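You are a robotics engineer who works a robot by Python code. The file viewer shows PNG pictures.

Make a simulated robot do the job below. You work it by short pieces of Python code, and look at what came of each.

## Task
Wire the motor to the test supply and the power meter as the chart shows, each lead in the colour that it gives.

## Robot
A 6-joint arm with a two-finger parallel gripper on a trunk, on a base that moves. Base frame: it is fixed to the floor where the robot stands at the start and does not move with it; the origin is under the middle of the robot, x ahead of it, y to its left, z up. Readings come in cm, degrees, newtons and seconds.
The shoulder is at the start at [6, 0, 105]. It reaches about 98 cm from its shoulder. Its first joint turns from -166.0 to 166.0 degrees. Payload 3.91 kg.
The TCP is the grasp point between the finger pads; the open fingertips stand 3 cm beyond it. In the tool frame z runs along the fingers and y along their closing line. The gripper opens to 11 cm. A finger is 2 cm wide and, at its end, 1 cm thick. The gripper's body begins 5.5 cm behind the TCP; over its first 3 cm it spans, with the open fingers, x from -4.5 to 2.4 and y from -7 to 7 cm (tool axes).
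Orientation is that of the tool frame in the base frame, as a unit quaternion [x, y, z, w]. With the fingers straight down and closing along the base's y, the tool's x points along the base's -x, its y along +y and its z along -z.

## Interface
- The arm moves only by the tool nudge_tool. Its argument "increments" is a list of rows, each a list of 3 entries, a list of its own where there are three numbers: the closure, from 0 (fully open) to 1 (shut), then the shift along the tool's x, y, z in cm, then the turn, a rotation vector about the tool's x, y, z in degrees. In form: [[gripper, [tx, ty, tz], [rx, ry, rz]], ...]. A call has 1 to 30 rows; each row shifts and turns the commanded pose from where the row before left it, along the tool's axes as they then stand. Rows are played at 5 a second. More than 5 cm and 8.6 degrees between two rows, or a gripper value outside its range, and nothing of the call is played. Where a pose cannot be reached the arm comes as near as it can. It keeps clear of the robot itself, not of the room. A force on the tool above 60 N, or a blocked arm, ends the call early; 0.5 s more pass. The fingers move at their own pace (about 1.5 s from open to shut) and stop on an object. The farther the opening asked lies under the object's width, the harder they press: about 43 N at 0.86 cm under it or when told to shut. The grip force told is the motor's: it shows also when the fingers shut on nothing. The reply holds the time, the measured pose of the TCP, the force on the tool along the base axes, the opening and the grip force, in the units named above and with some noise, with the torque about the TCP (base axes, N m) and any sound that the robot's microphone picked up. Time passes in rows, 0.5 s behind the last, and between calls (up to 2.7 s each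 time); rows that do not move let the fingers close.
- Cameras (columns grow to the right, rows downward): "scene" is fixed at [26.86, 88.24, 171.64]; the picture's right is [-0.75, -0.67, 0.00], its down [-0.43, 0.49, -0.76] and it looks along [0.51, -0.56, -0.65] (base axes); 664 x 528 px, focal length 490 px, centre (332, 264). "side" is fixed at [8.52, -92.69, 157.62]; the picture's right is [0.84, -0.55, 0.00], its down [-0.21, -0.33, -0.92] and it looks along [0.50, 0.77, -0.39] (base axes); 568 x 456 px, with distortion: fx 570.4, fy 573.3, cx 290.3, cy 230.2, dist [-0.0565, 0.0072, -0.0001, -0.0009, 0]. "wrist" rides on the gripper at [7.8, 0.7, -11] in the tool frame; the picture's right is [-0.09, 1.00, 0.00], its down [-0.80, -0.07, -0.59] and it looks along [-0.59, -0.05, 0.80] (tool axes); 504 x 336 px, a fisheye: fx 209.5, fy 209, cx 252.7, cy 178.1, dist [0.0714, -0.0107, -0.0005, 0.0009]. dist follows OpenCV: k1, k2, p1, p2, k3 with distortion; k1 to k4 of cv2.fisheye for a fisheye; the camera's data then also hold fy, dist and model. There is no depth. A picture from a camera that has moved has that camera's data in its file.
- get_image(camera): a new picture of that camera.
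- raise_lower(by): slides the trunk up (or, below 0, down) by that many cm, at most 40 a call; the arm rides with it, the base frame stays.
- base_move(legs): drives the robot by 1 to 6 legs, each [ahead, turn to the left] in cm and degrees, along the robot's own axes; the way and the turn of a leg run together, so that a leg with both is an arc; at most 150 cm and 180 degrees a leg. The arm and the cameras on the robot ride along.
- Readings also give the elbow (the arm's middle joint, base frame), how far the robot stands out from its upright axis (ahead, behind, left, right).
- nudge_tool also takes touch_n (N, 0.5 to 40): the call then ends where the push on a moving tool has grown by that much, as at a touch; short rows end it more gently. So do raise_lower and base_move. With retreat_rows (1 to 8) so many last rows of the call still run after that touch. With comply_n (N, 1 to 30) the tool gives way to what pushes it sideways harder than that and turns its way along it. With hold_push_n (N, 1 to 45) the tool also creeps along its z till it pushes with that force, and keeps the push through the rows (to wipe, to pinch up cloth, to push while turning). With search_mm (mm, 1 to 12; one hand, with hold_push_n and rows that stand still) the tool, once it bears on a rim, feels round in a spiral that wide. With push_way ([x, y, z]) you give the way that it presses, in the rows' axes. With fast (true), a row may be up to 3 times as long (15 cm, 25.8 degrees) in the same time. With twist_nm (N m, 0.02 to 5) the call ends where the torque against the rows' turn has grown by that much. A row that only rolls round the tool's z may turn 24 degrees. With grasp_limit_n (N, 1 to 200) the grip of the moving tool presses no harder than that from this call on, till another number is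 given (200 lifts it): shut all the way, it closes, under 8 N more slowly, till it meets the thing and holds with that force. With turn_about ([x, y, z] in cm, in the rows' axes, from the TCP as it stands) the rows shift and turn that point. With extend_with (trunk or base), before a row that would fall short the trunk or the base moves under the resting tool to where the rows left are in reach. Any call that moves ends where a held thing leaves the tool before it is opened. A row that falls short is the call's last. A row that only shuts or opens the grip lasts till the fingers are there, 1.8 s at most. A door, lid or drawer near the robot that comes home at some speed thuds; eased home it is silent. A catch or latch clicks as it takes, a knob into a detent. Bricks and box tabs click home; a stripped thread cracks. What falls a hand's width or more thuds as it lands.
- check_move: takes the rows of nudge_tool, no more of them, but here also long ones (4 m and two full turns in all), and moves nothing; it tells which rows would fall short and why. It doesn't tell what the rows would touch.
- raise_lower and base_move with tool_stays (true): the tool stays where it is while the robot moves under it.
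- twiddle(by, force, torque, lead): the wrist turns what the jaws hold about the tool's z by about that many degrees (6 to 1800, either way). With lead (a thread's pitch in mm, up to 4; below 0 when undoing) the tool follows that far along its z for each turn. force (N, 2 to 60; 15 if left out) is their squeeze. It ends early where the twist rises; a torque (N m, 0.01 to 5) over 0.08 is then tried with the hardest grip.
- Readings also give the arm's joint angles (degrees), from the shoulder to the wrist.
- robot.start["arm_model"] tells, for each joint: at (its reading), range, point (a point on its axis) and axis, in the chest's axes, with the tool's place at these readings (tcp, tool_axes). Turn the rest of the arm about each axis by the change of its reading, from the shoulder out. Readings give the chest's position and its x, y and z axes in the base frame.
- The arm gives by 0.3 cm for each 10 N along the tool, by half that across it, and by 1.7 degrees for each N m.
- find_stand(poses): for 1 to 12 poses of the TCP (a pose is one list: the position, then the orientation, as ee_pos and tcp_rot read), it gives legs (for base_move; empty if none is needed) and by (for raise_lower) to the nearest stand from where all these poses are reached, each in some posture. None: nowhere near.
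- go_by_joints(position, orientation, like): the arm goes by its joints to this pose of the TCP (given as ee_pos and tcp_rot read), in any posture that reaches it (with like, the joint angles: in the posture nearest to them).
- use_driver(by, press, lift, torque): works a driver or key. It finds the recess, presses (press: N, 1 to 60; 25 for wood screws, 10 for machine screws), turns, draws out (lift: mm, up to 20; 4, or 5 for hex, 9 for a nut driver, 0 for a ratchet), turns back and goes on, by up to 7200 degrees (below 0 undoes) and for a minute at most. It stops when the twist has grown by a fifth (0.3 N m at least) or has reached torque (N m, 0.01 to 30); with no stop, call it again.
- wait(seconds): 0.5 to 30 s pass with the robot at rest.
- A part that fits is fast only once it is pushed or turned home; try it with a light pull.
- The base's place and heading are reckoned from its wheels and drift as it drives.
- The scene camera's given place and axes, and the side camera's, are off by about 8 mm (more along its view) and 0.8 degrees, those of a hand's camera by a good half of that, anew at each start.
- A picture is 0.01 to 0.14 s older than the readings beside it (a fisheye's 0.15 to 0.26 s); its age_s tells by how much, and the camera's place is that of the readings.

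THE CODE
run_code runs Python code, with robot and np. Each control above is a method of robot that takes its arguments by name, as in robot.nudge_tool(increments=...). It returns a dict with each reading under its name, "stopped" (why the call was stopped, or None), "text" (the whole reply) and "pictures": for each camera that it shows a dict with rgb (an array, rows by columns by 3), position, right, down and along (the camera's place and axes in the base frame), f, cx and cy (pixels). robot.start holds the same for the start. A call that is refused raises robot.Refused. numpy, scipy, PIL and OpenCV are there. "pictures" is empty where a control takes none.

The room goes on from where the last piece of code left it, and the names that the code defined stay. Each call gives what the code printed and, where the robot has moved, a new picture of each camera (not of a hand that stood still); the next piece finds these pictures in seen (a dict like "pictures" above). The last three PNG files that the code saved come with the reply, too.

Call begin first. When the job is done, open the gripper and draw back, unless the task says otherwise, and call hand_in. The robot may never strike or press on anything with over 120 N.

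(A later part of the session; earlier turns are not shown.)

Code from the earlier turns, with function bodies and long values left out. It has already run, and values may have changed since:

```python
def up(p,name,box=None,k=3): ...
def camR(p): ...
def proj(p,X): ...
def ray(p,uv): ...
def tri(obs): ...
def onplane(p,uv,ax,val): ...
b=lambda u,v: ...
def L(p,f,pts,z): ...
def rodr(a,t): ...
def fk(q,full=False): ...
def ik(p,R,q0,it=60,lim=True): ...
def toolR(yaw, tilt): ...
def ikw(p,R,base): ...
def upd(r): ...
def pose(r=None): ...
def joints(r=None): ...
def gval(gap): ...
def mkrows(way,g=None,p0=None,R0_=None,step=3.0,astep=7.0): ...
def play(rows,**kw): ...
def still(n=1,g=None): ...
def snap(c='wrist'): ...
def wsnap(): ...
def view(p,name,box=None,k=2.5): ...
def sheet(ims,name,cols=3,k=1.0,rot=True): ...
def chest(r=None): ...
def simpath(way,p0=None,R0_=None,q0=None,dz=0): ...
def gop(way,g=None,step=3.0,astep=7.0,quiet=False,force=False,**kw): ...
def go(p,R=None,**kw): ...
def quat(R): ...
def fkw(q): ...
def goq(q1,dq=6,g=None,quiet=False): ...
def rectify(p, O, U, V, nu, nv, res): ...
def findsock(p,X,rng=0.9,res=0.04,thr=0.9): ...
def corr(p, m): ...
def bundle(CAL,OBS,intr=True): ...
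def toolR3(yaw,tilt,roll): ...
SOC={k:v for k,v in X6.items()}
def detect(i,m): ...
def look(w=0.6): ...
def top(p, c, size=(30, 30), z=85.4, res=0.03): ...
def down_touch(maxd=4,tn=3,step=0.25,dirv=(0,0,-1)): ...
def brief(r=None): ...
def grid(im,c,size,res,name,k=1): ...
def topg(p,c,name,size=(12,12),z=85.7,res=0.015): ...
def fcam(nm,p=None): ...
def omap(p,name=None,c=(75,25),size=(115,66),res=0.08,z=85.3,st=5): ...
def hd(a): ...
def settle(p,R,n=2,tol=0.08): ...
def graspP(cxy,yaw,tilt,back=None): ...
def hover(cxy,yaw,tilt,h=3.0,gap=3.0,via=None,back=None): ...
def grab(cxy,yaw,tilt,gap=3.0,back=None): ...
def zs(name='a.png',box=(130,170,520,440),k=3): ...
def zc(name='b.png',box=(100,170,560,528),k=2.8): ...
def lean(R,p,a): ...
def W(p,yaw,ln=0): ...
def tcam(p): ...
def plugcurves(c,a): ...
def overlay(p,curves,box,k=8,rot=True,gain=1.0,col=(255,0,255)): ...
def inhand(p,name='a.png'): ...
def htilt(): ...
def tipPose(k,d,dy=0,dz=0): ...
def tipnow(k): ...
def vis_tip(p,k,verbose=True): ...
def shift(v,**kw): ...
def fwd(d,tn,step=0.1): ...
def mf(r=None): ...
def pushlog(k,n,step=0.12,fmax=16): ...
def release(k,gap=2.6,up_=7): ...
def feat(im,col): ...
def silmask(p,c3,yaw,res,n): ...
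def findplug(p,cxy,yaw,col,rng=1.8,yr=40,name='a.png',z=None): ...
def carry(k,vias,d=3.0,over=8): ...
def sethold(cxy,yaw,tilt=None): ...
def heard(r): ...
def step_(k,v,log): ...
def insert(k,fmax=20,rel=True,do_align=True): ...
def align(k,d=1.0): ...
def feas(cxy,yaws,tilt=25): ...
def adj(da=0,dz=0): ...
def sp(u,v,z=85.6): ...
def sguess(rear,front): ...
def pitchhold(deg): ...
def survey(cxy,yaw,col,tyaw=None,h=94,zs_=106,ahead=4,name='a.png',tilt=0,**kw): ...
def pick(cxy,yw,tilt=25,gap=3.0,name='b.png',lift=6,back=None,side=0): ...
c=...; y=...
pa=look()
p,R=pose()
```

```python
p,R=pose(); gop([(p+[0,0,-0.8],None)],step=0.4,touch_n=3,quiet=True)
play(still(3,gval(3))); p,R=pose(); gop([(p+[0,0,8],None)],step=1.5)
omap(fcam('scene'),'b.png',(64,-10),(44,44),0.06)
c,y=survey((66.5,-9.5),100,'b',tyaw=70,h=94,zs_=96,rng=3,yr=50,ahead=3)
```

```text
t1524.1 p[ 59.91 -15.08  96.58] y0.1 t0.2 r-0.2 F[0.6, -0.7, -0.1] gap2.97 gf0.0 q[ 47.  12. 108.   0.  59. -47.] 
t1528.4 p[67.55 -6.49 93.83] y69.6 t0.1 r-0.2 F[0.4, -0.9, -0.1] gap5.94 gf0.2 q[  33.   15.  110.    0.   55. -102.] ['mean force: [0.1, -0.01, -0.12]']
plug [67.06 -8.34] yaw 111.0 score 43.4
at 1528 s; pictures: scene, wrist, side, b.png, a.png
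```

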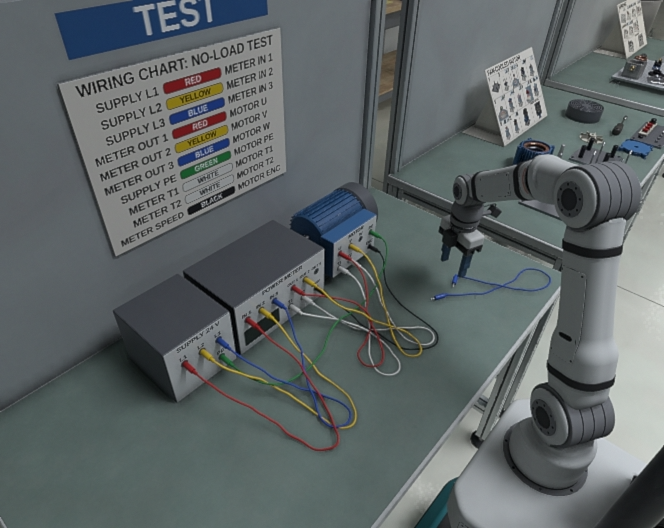

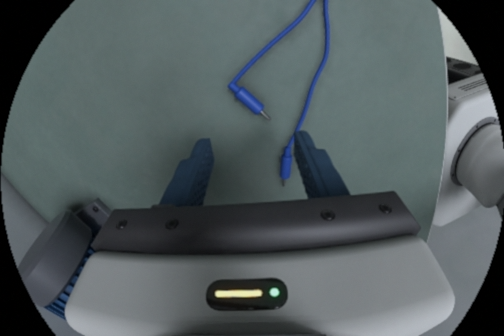

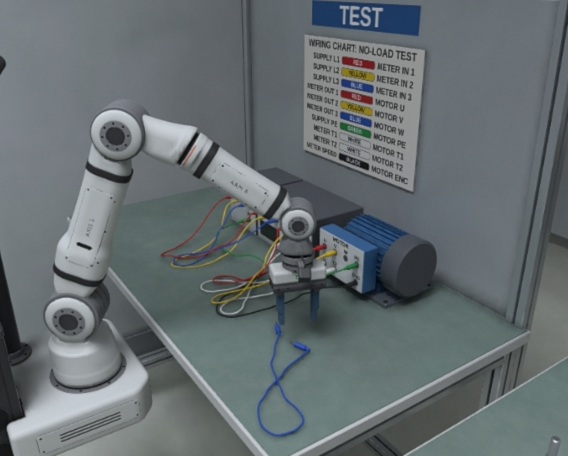

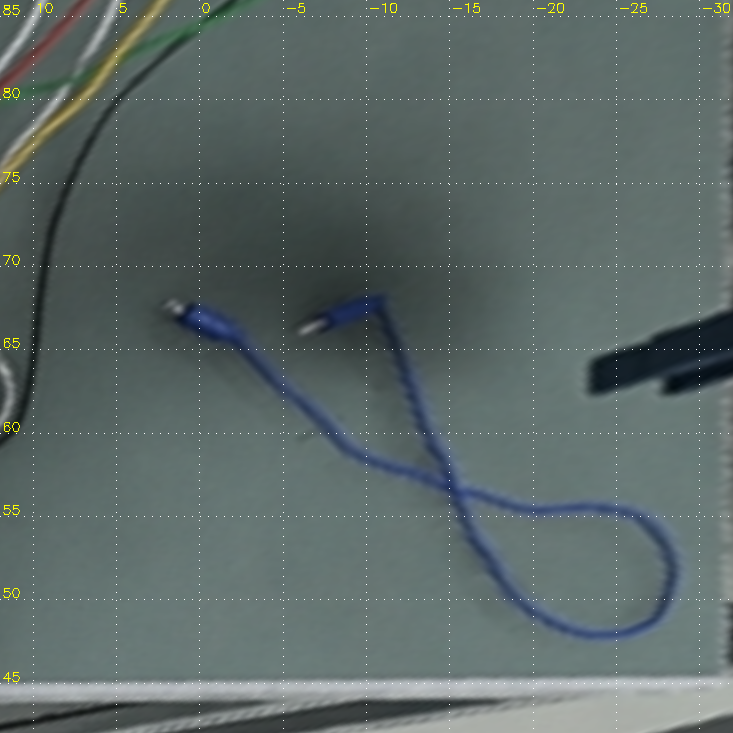

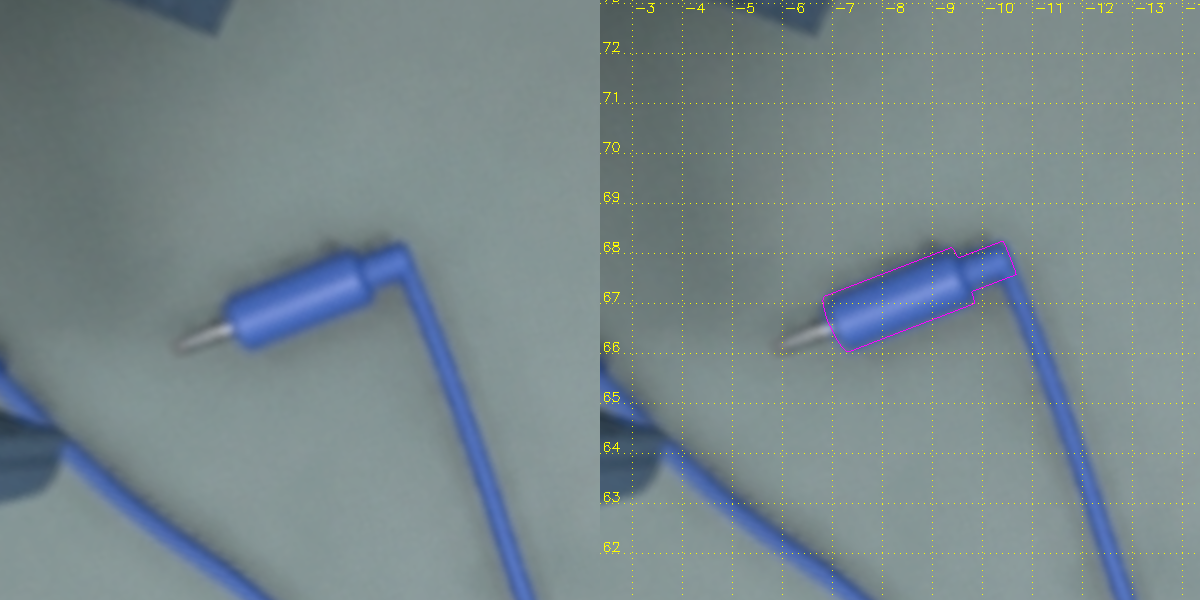

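```python
feas(c,[y])
p,R=graspP(c,y,25); ck=simpath([(p+[0,0,5],R),(p,R),(p+[0,0,6],R)]); print(ck)
if ck['ok']: pick(c,y,25,2.6)
```

```text
111.0 [  41.   32.   97.   12.   74. -157.] 0.0
{'ok': True, 'err': np.float64(0.0), 'margin': np.float64(14.8), 'q6min': np.float64(55.8), 'qend': array([  41.,   28.,   93.,   12.,   82., -156.])}
t1535.1 p[67.51 -9.49 88.09] y110.9 t24.9 r0.1 F[0.0, -0.6, 0.1] gap2.56 gf0.1 q[  41.   32.   97.   12.   74. -157.] ["stopped in row 7: the force on the tool changed by as much as was asked; the commanded pose now lies on the row's line, as far along as the tool got"]
above table -0.03
t1536.2 p[67.52 -9.5  88.09] y110.9 t24.9 r0.1 F[0.6, 0.4, 0.8] gap1.01 gf42.8 q[  41.   32.   97.   12.   74. -157.] ['mean force: [0.14, -0.11, 0.87]']
held centre [-0.07  0.    2.81] along 1.25 tilt 24.9
t1538.4 p[67.45 -9.71 94.24] y110.9 t24.9 r0.1 F[0.0, 0.1, 0.5] gap1.01 gf43.1 q[  41.   27.   93.   12.   82. -155.] ['mean force: [-0.03, -0.22, -0.35]']
at 1538 s; pictures: scene, wrist, side, b.png
```

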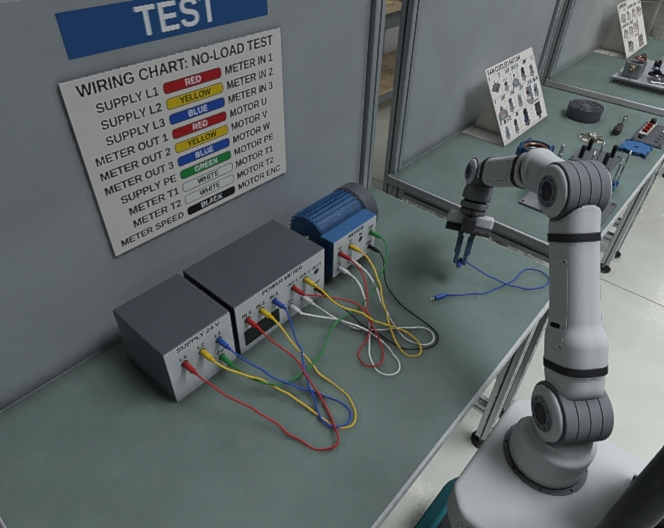

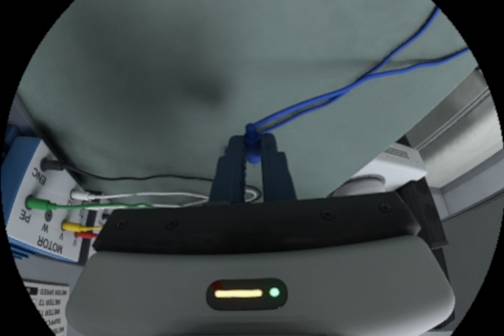

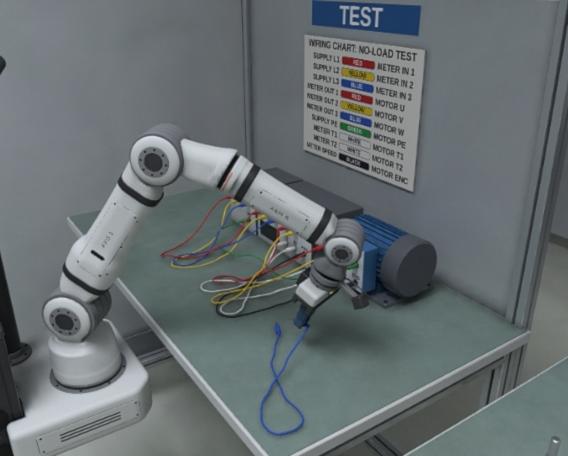

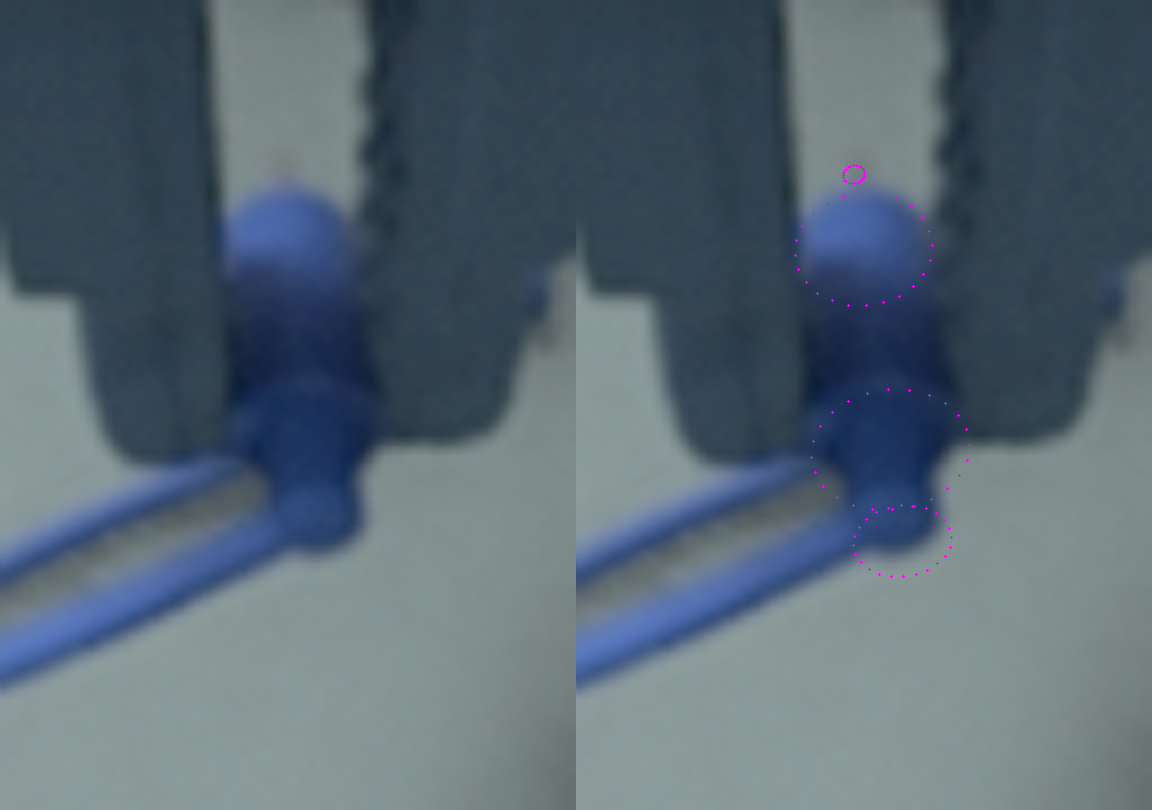

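```python
adj(0.1,0.02)
way=[([66,-14,104],toolR(80,25)),([66,-18,114],toolR(30,25)),([70,-16,120],toolR(0,25))]
print(simpath(way)); gop(way,step=0.7,astep=3,touch_n=5)
zs('a.png',(190,190,490,450),4)
```

```text
{'ok': True, 'err': np.float64(0.0), 'margin': np.float64(18.5), 'q6min': np.float64(74.9), 'qend': array([ 47.,  10.,  78.,  18.,  75., -48.])}
t1550.9 p[ 70.   -16.04 119.84] y0.0 t25.0 r0.1 F[-0.2, -0.4, 0.0] gap1.01 gf43.1 q[ 47.  10.  77.  18.  75. -48.]
at 1551 s; pictures: scene, wrist, side, a.png
```

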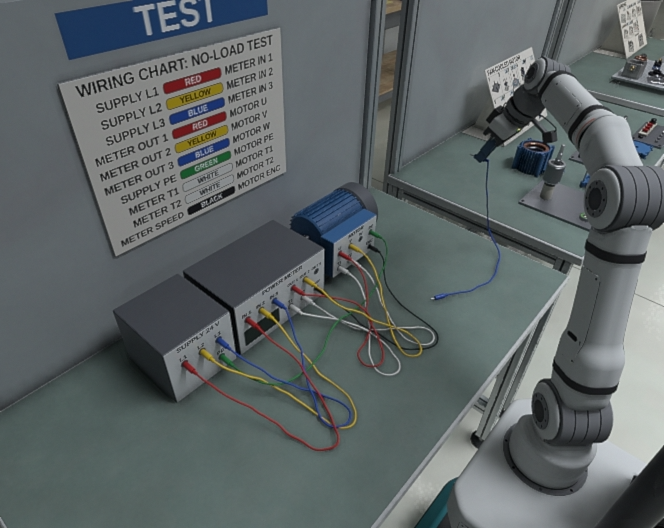

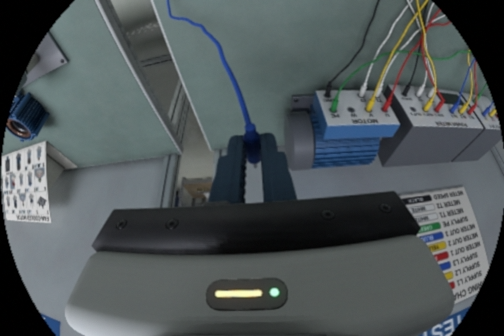

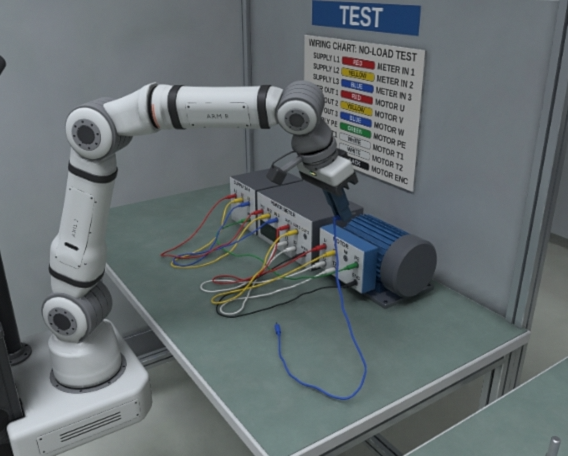

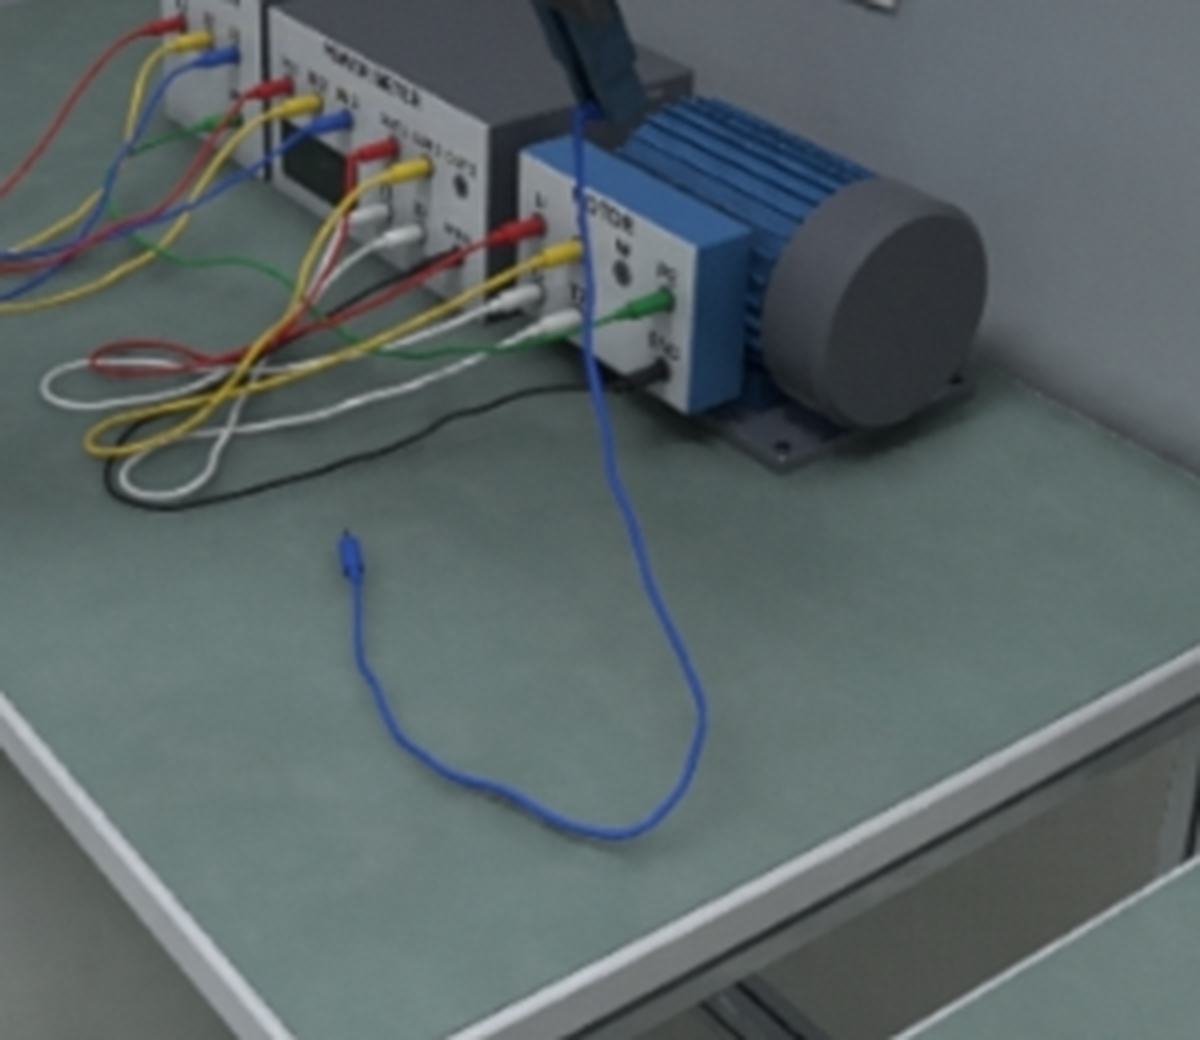

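```python
p,R=tipPose('W',2.0)
way=[([76,-8,112],toolR(0,25)),([78,4,107],toolR(0,25)),(p+[-1.5,0,5],R),(p,R)]
print(simpath(way)); gop(way,step=0.9,astep=3,touch_n=5); play(still(2))
pa=look(0.5); print(vis_tip(pa,'W')); view(pa,'b.png',(130,60,380,260),4); zs('a.png',(190,190,490,440),4)
print(proj(pa,SOC['W']), findsock(pa,SOC['W'],rng=0.5,thr=0.5))
```

```text
{'ok': True, 'err': np.float64(0.0), 'margin': np.float64(42.0), 'q6min': np.float64(35.4), 'qend': array([ 17.,  17., 105.,  12.,  35., -25.])}
t1566.8 p[83.65  4.94 97.6 ] y0.6 t25.0 r0.2 F[0.5, 0.4, -1.0] gap1.01 gf43.4 q[ 17.  16. 104.  12.  36. -25.] 
seen [('OUT3', [0.09, 0.03])] tip off [-2.03  0.13  0.15]
[-2.03  0.13  0.15]
[[253.73 175.94]] (array([255.41, 175.95]), 0.5017796158790588, array([89.56,  4.98, 95.05]))
at 1568 s; pictures: scene, wrist, side, b.png, a.png
```

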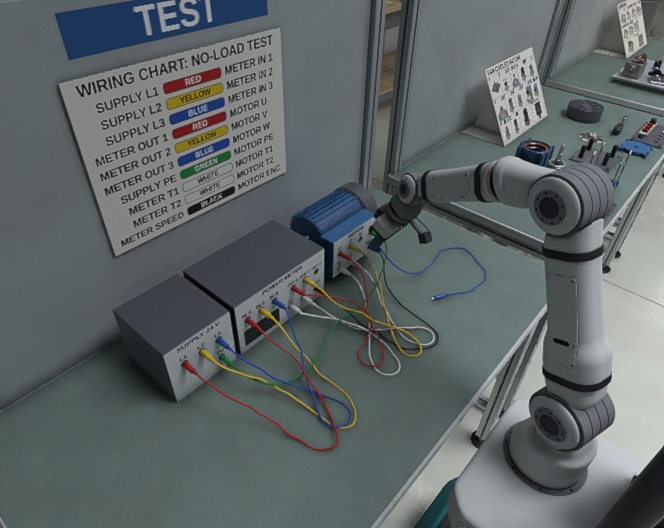

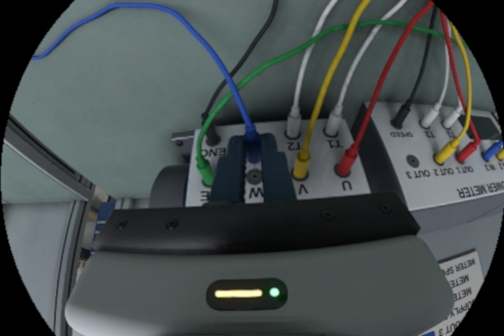

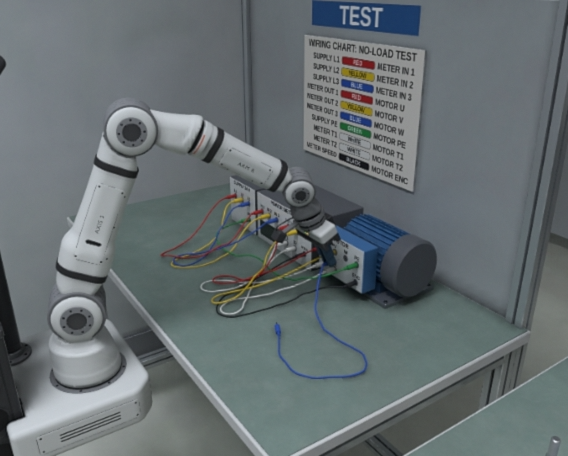

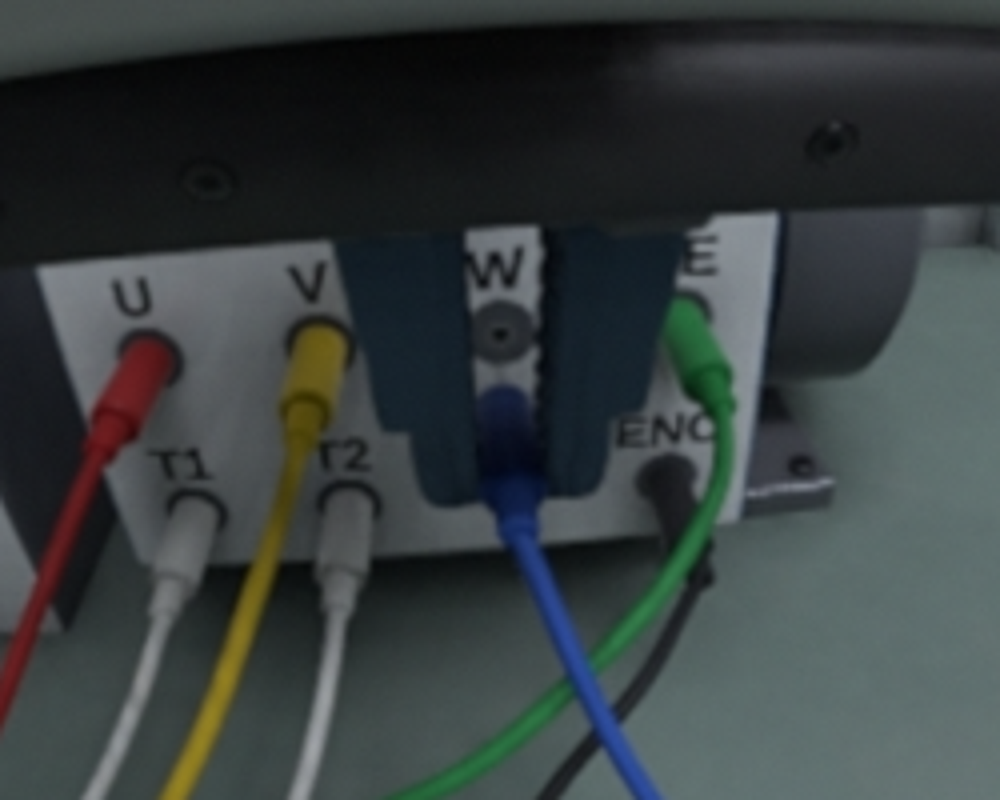

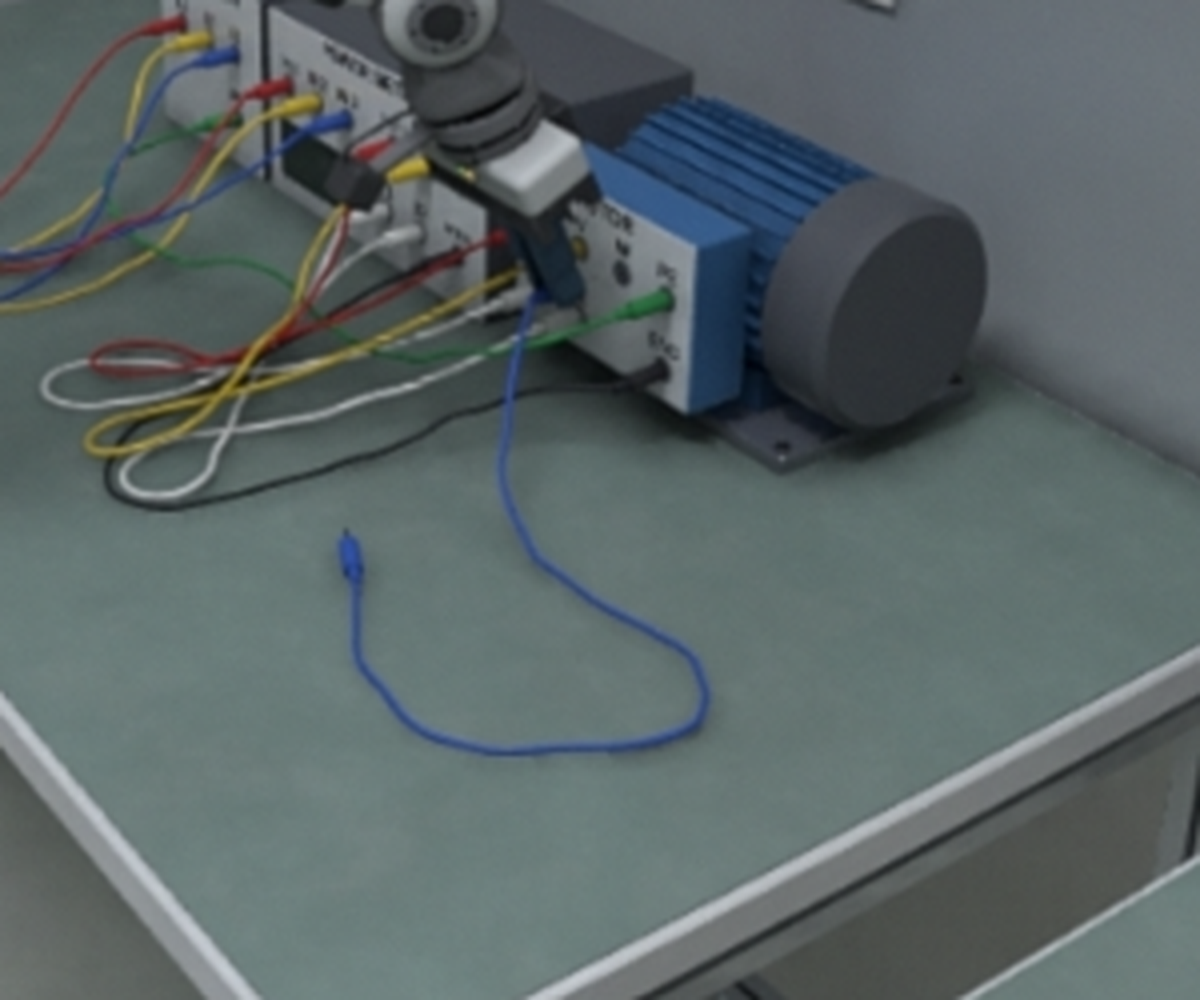

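```python
paW,e=align('W',0.8); print(e, proj(paW,SOC['W']), tipnow('W')); view(paW,'c.png',(222,140,286,200),14)
ok=insert('W',do_align=False); print(ok)
if ok:
    view(look(),'b.png',(0,0,504,336),2)
    gop([([74,4,110],toolR(20,10)),([68,2,104],toolR(60,0))],g=gval(6),quiet=True)
    c,y=survey((66.6,0),65,'b',h=94,zs_=100,rng=2,yr=30,ahead=3)
```

```text
seen [('OUT3', [0.01, -0.08])] tip off [-0.89 -0.13 -0.01]
seen [('OUT3', [-0.07, 0.1])] tip off [-0.76  0.02 -0.1 ]
[-0.76  0.02 -0.1 ] [[255.83 170.41]] [-0.68 -0.04 -0.18]
first [ 0.43 -0.02  0.04] [-4.7  0.8 -2. ] [] stopped=False | 0.57:-3,1,-4 | 0.58:-4,0,-2 | 0.74:-7,1,-2 | 0.78:-8,1,-2 | 0.76:-10,1,-0 | 1.09:-8,-1,-1 | 1.17:-8,-0,-1heard: snap | 1.17:-12,0,-1 | 1.17:-16,1,1
pull 1.18:-10,-1,0 | 1.18:-7,-2,0 | 1.17:-5,-0,1 | 1.17:-5,-0,1 | 1.18:-3,-2,0 | 1.17:1,-2,0 | 1.17:3,-1,1 | 1.18:3,-0,0
SEATED W 1.17
t1592.5 p[ 83.82   4.73 107.52] y0.6 t25.1 r-0.4 F[-0.5, -0.5, 0.6] gap2.64 gf0.0 q[ 17.  12.  94.   9.  50. -21.] 
True
t1597.7 p[67.66  2.89 94.13] y64.8 t0.2 r0.3 F[0.3, 0.7, -0.5] gap6.01 gf0.0 q[ 22.  10. 117.   0.  54. -87.] ['mean force: [-0.17, -0.05, -0.06]']
plug [66.52 -0.04] yaw 63.0 score 37.9
at 1598 s; pictures: scene, wrist, side, c.png, b.png, a.png
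```

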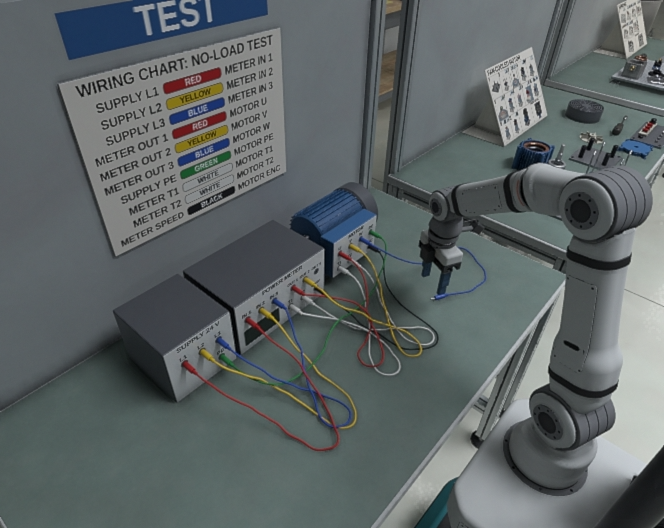

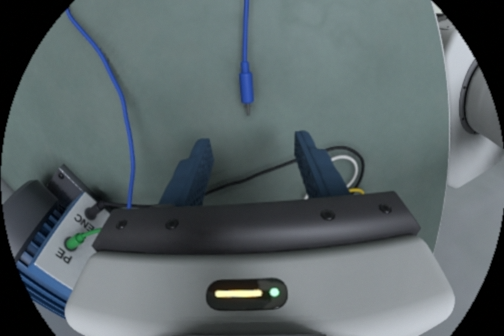

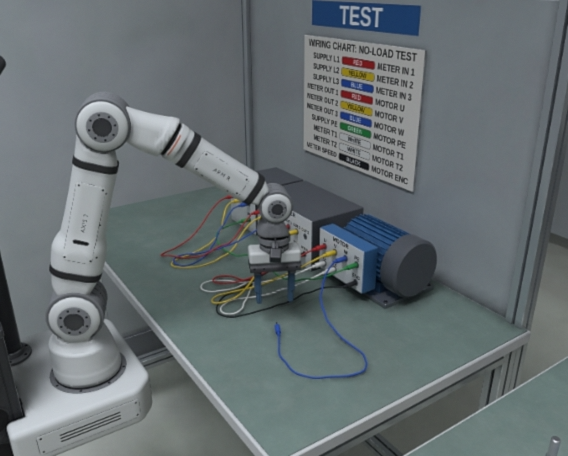

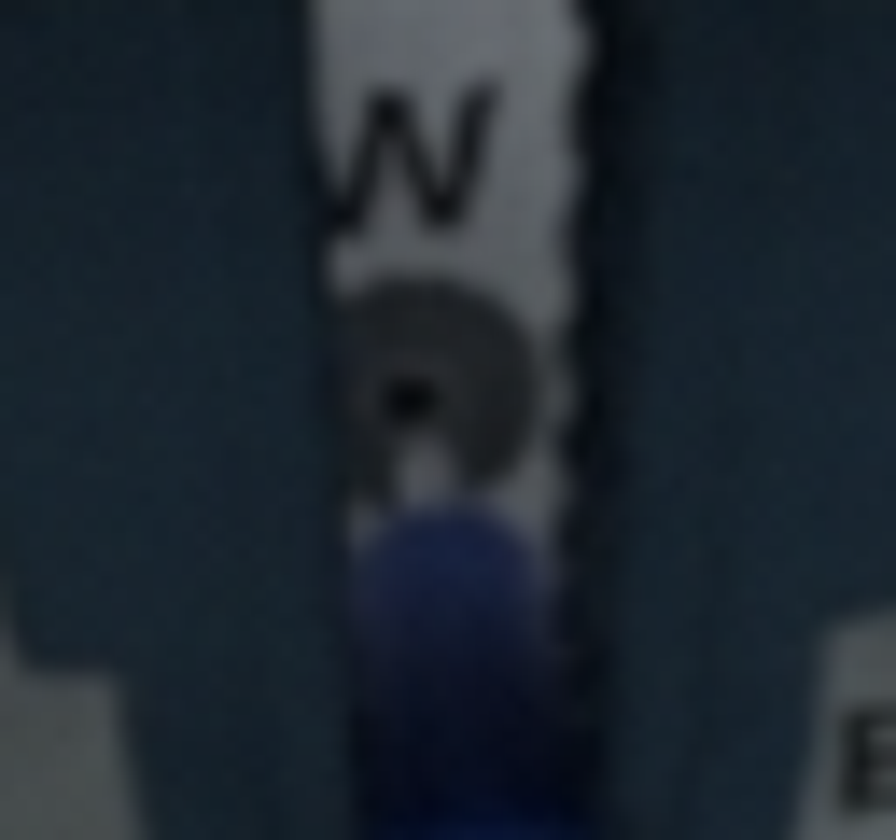

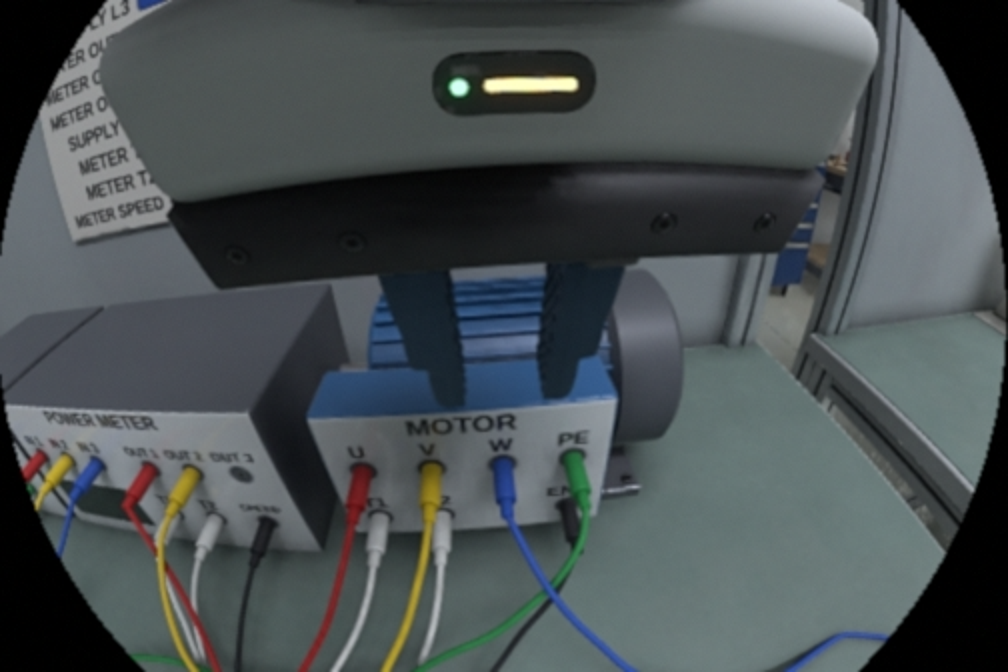

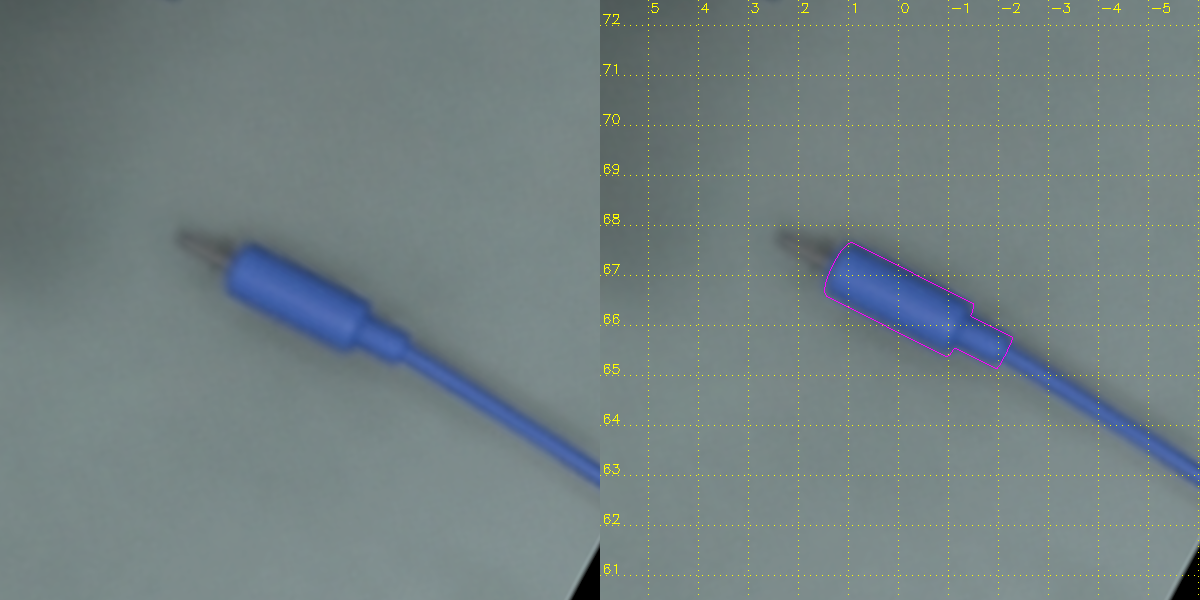

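```python
pick(c,63.5,25,2.8)
```

```text
t1603.7 p[66.01 -1.29 88.22] y63.3 t25.0 r0.1 F[0.5, -0.4, 1.5] gap2.83 gf0.2 q[  40.   18.  120.   31.   52. -124.] ["stopped in row 7: the force on the tool changed by as much as was asked; the commanded pose now lies on the row's line, as far along as the tool got"]
above table 0.1
t1604.8 p[65.87 -1.16 88.09] y63.3 t25.0 r0.1 F[-0.2, 0.1, 1.4] gap1.05 gf42.9 q[  40.   18.  120.   31.   52. -124.] ['mean force: [-0.51, 0.11, 0.63]']
held centre [-0.11  0.    2.83] along 1.29 tilt 25.0
t1607.0 p[65.93 -1.06 94.19] y63.1 t24.9 r-0.0 F[1.1, -0.1, -0.2] gap1.05 gf42.8 q[  40.   12.  117.   28.   60. -118.] ['mean force: [-0.17, 0.15, -0.32]']
at 1607 s; pictures: scene, wrist, side, b.png
```

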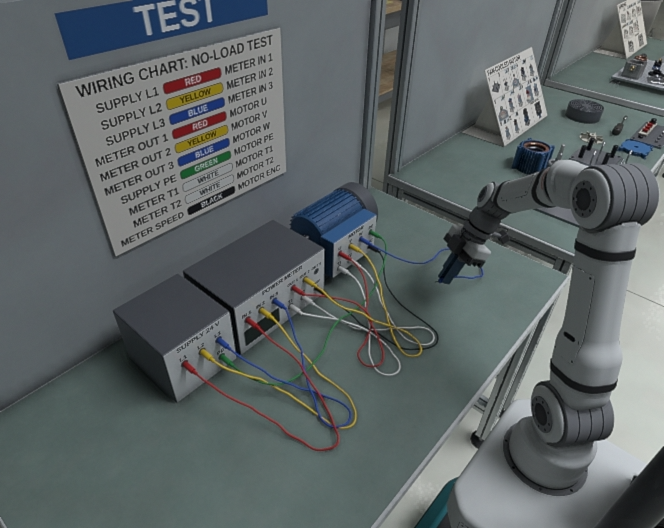

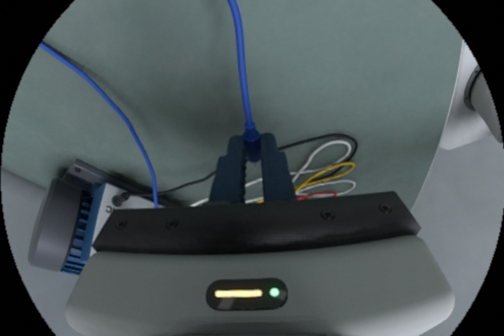

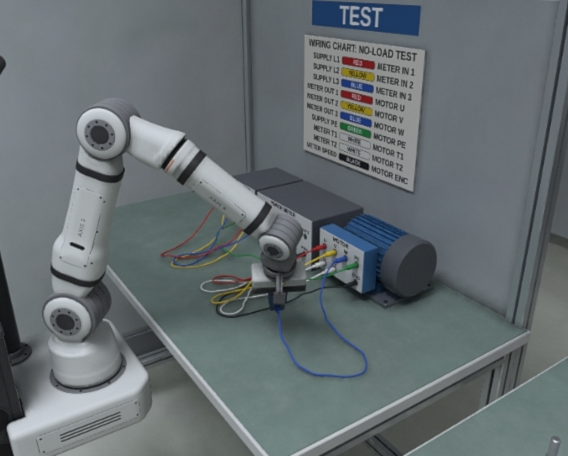

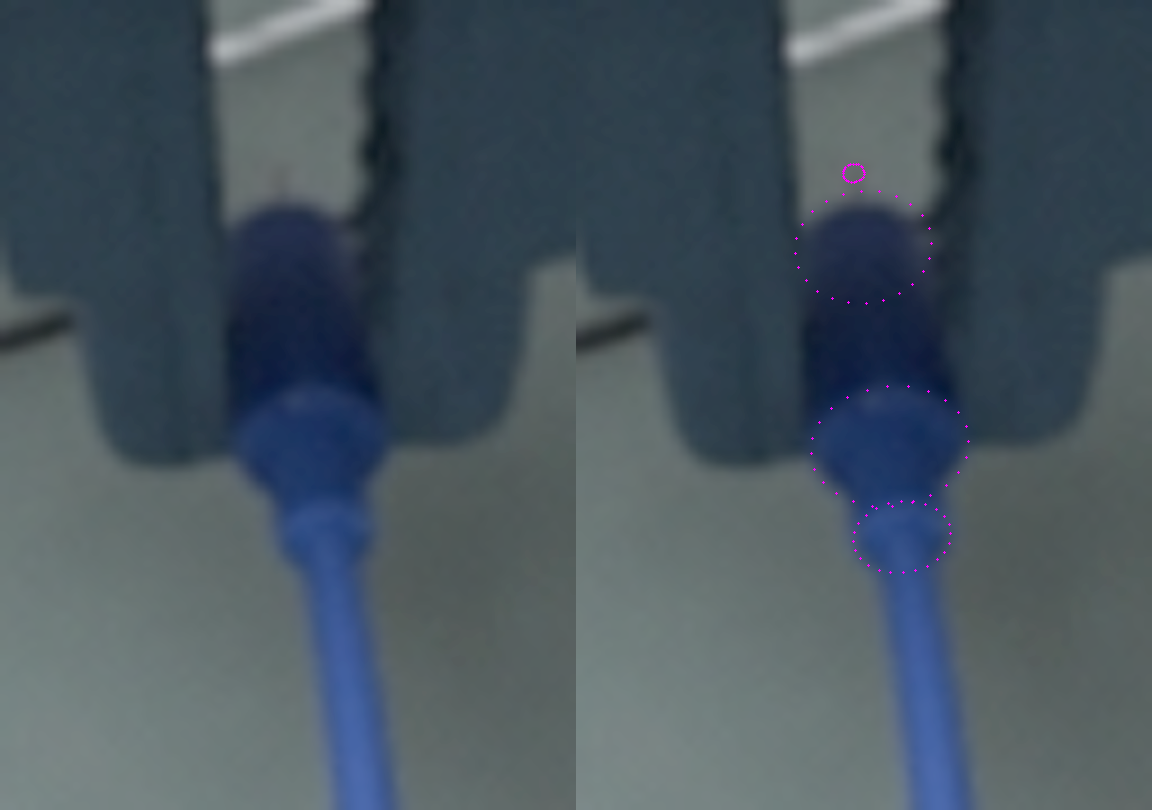

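```python
adj(-0.03,0.0)
p,R=tipPose('OUT3',2.0)
way=[([67,3,104],toolR(45,25)),([70,14,110],toolR(15,25)),([74,21,108],toolR(0,25)),(p+[-1.5,0,5],R),(p,R)]
print(simpath(way)); gop(way,step=0.9,astep=3,touch_n=5); play(still(2))
pa=look(0.5); view(pa,'b.png',(130,60,380,260),4)
pa,e=align('OUT3',0.8); print(e, proj(pa,SOC['OUT3']), tipnow('OUT3')); view(pa,'c.png',(222,140,286,200),14)
```

```text
{'ok': True, 'err': np.float64(0.0), 'margin': np.float64(30.4), 'q6min': np.float64(32.4), 'qend': array([ -4.,  14., 108.,  -3.,  32.,   6.])}
t1626.8 p[83.5  21.76 96.97] y0.8 t25.3 r-0.3 F[-0.5, -1.7, -0.6] gap1.05 gf43.0 q[ -4.  14. 109.  -3.  32.   6.] 
seen [] tip off [-0.69 -0.01 -0.04]
[-0.69 -0.01 -0.04] [[255.34 169.65]] [-0.71  0.01  0.04]
at 1629 s; pictures: scene, wrist, side, b.png, c.png
```

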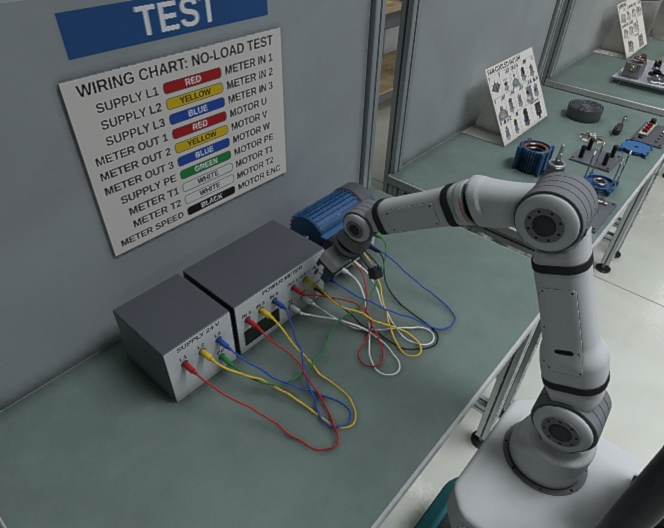

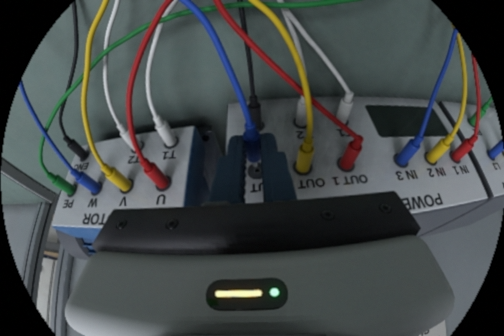

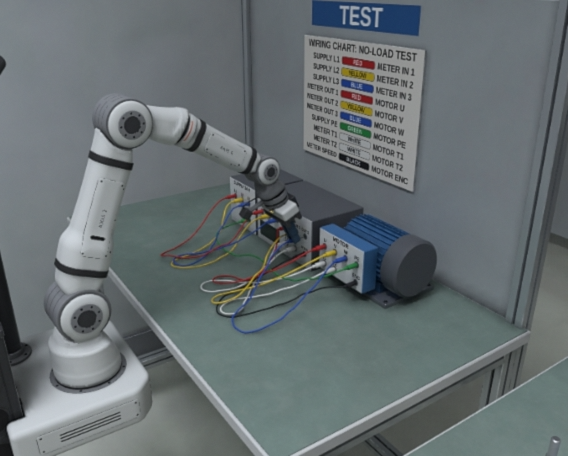

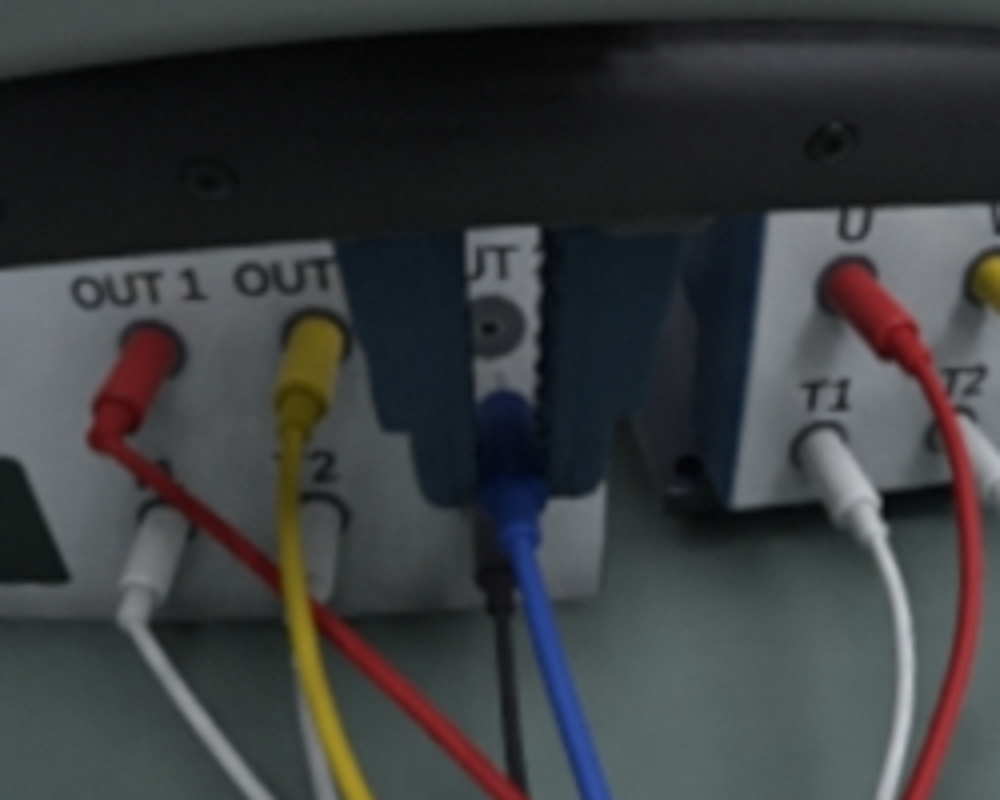

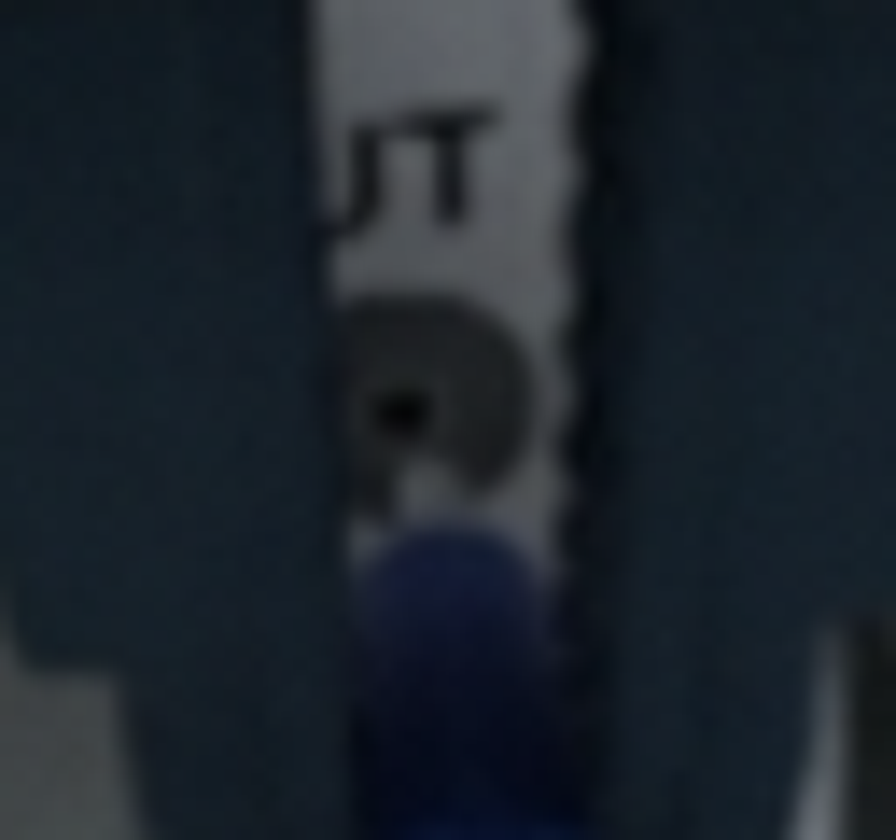

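```python
ok=insert('OUT3',do_align=False); print(ok); view(look(),'b.png',(0,0,504,336),2); zc('a.png')
```

```text
first [ 0.21 -0.08  0.04] [-2.8  0.7  0.3] [] stopped=False | 0.44:-3,1,1 | 0.61:-4,1,0 | 0.74:-6,0,1 | 0.78:-7,1,1 | 0.85:-9,0,1 | 1.15:-8,1,1 | 1.31:-8,1,1heard: snap | 1.29:-9,1,0 | 1.29:-15,1,1
pull 1.29:-11,1,-0 | 1.29:-5,2,0 | 1.29:-4,0,1 | 1.29:-2,2,0 | 1.29:-0,0,1 | 1.29:3,-0,0 | 1.29:2,1,0
SEATED OUT3 1.29
t1650.2 p[ 83.92  21.8  107.  ] y0.3 t25.2 r0.2 F[-0.2, 0.1, -0.5] gap2.65 gf0.0 q[-3. 10. 98. -2. 47.  5.] 
True
at 1651 s; pictures: scene, wrist, side, b.png, a.png
```

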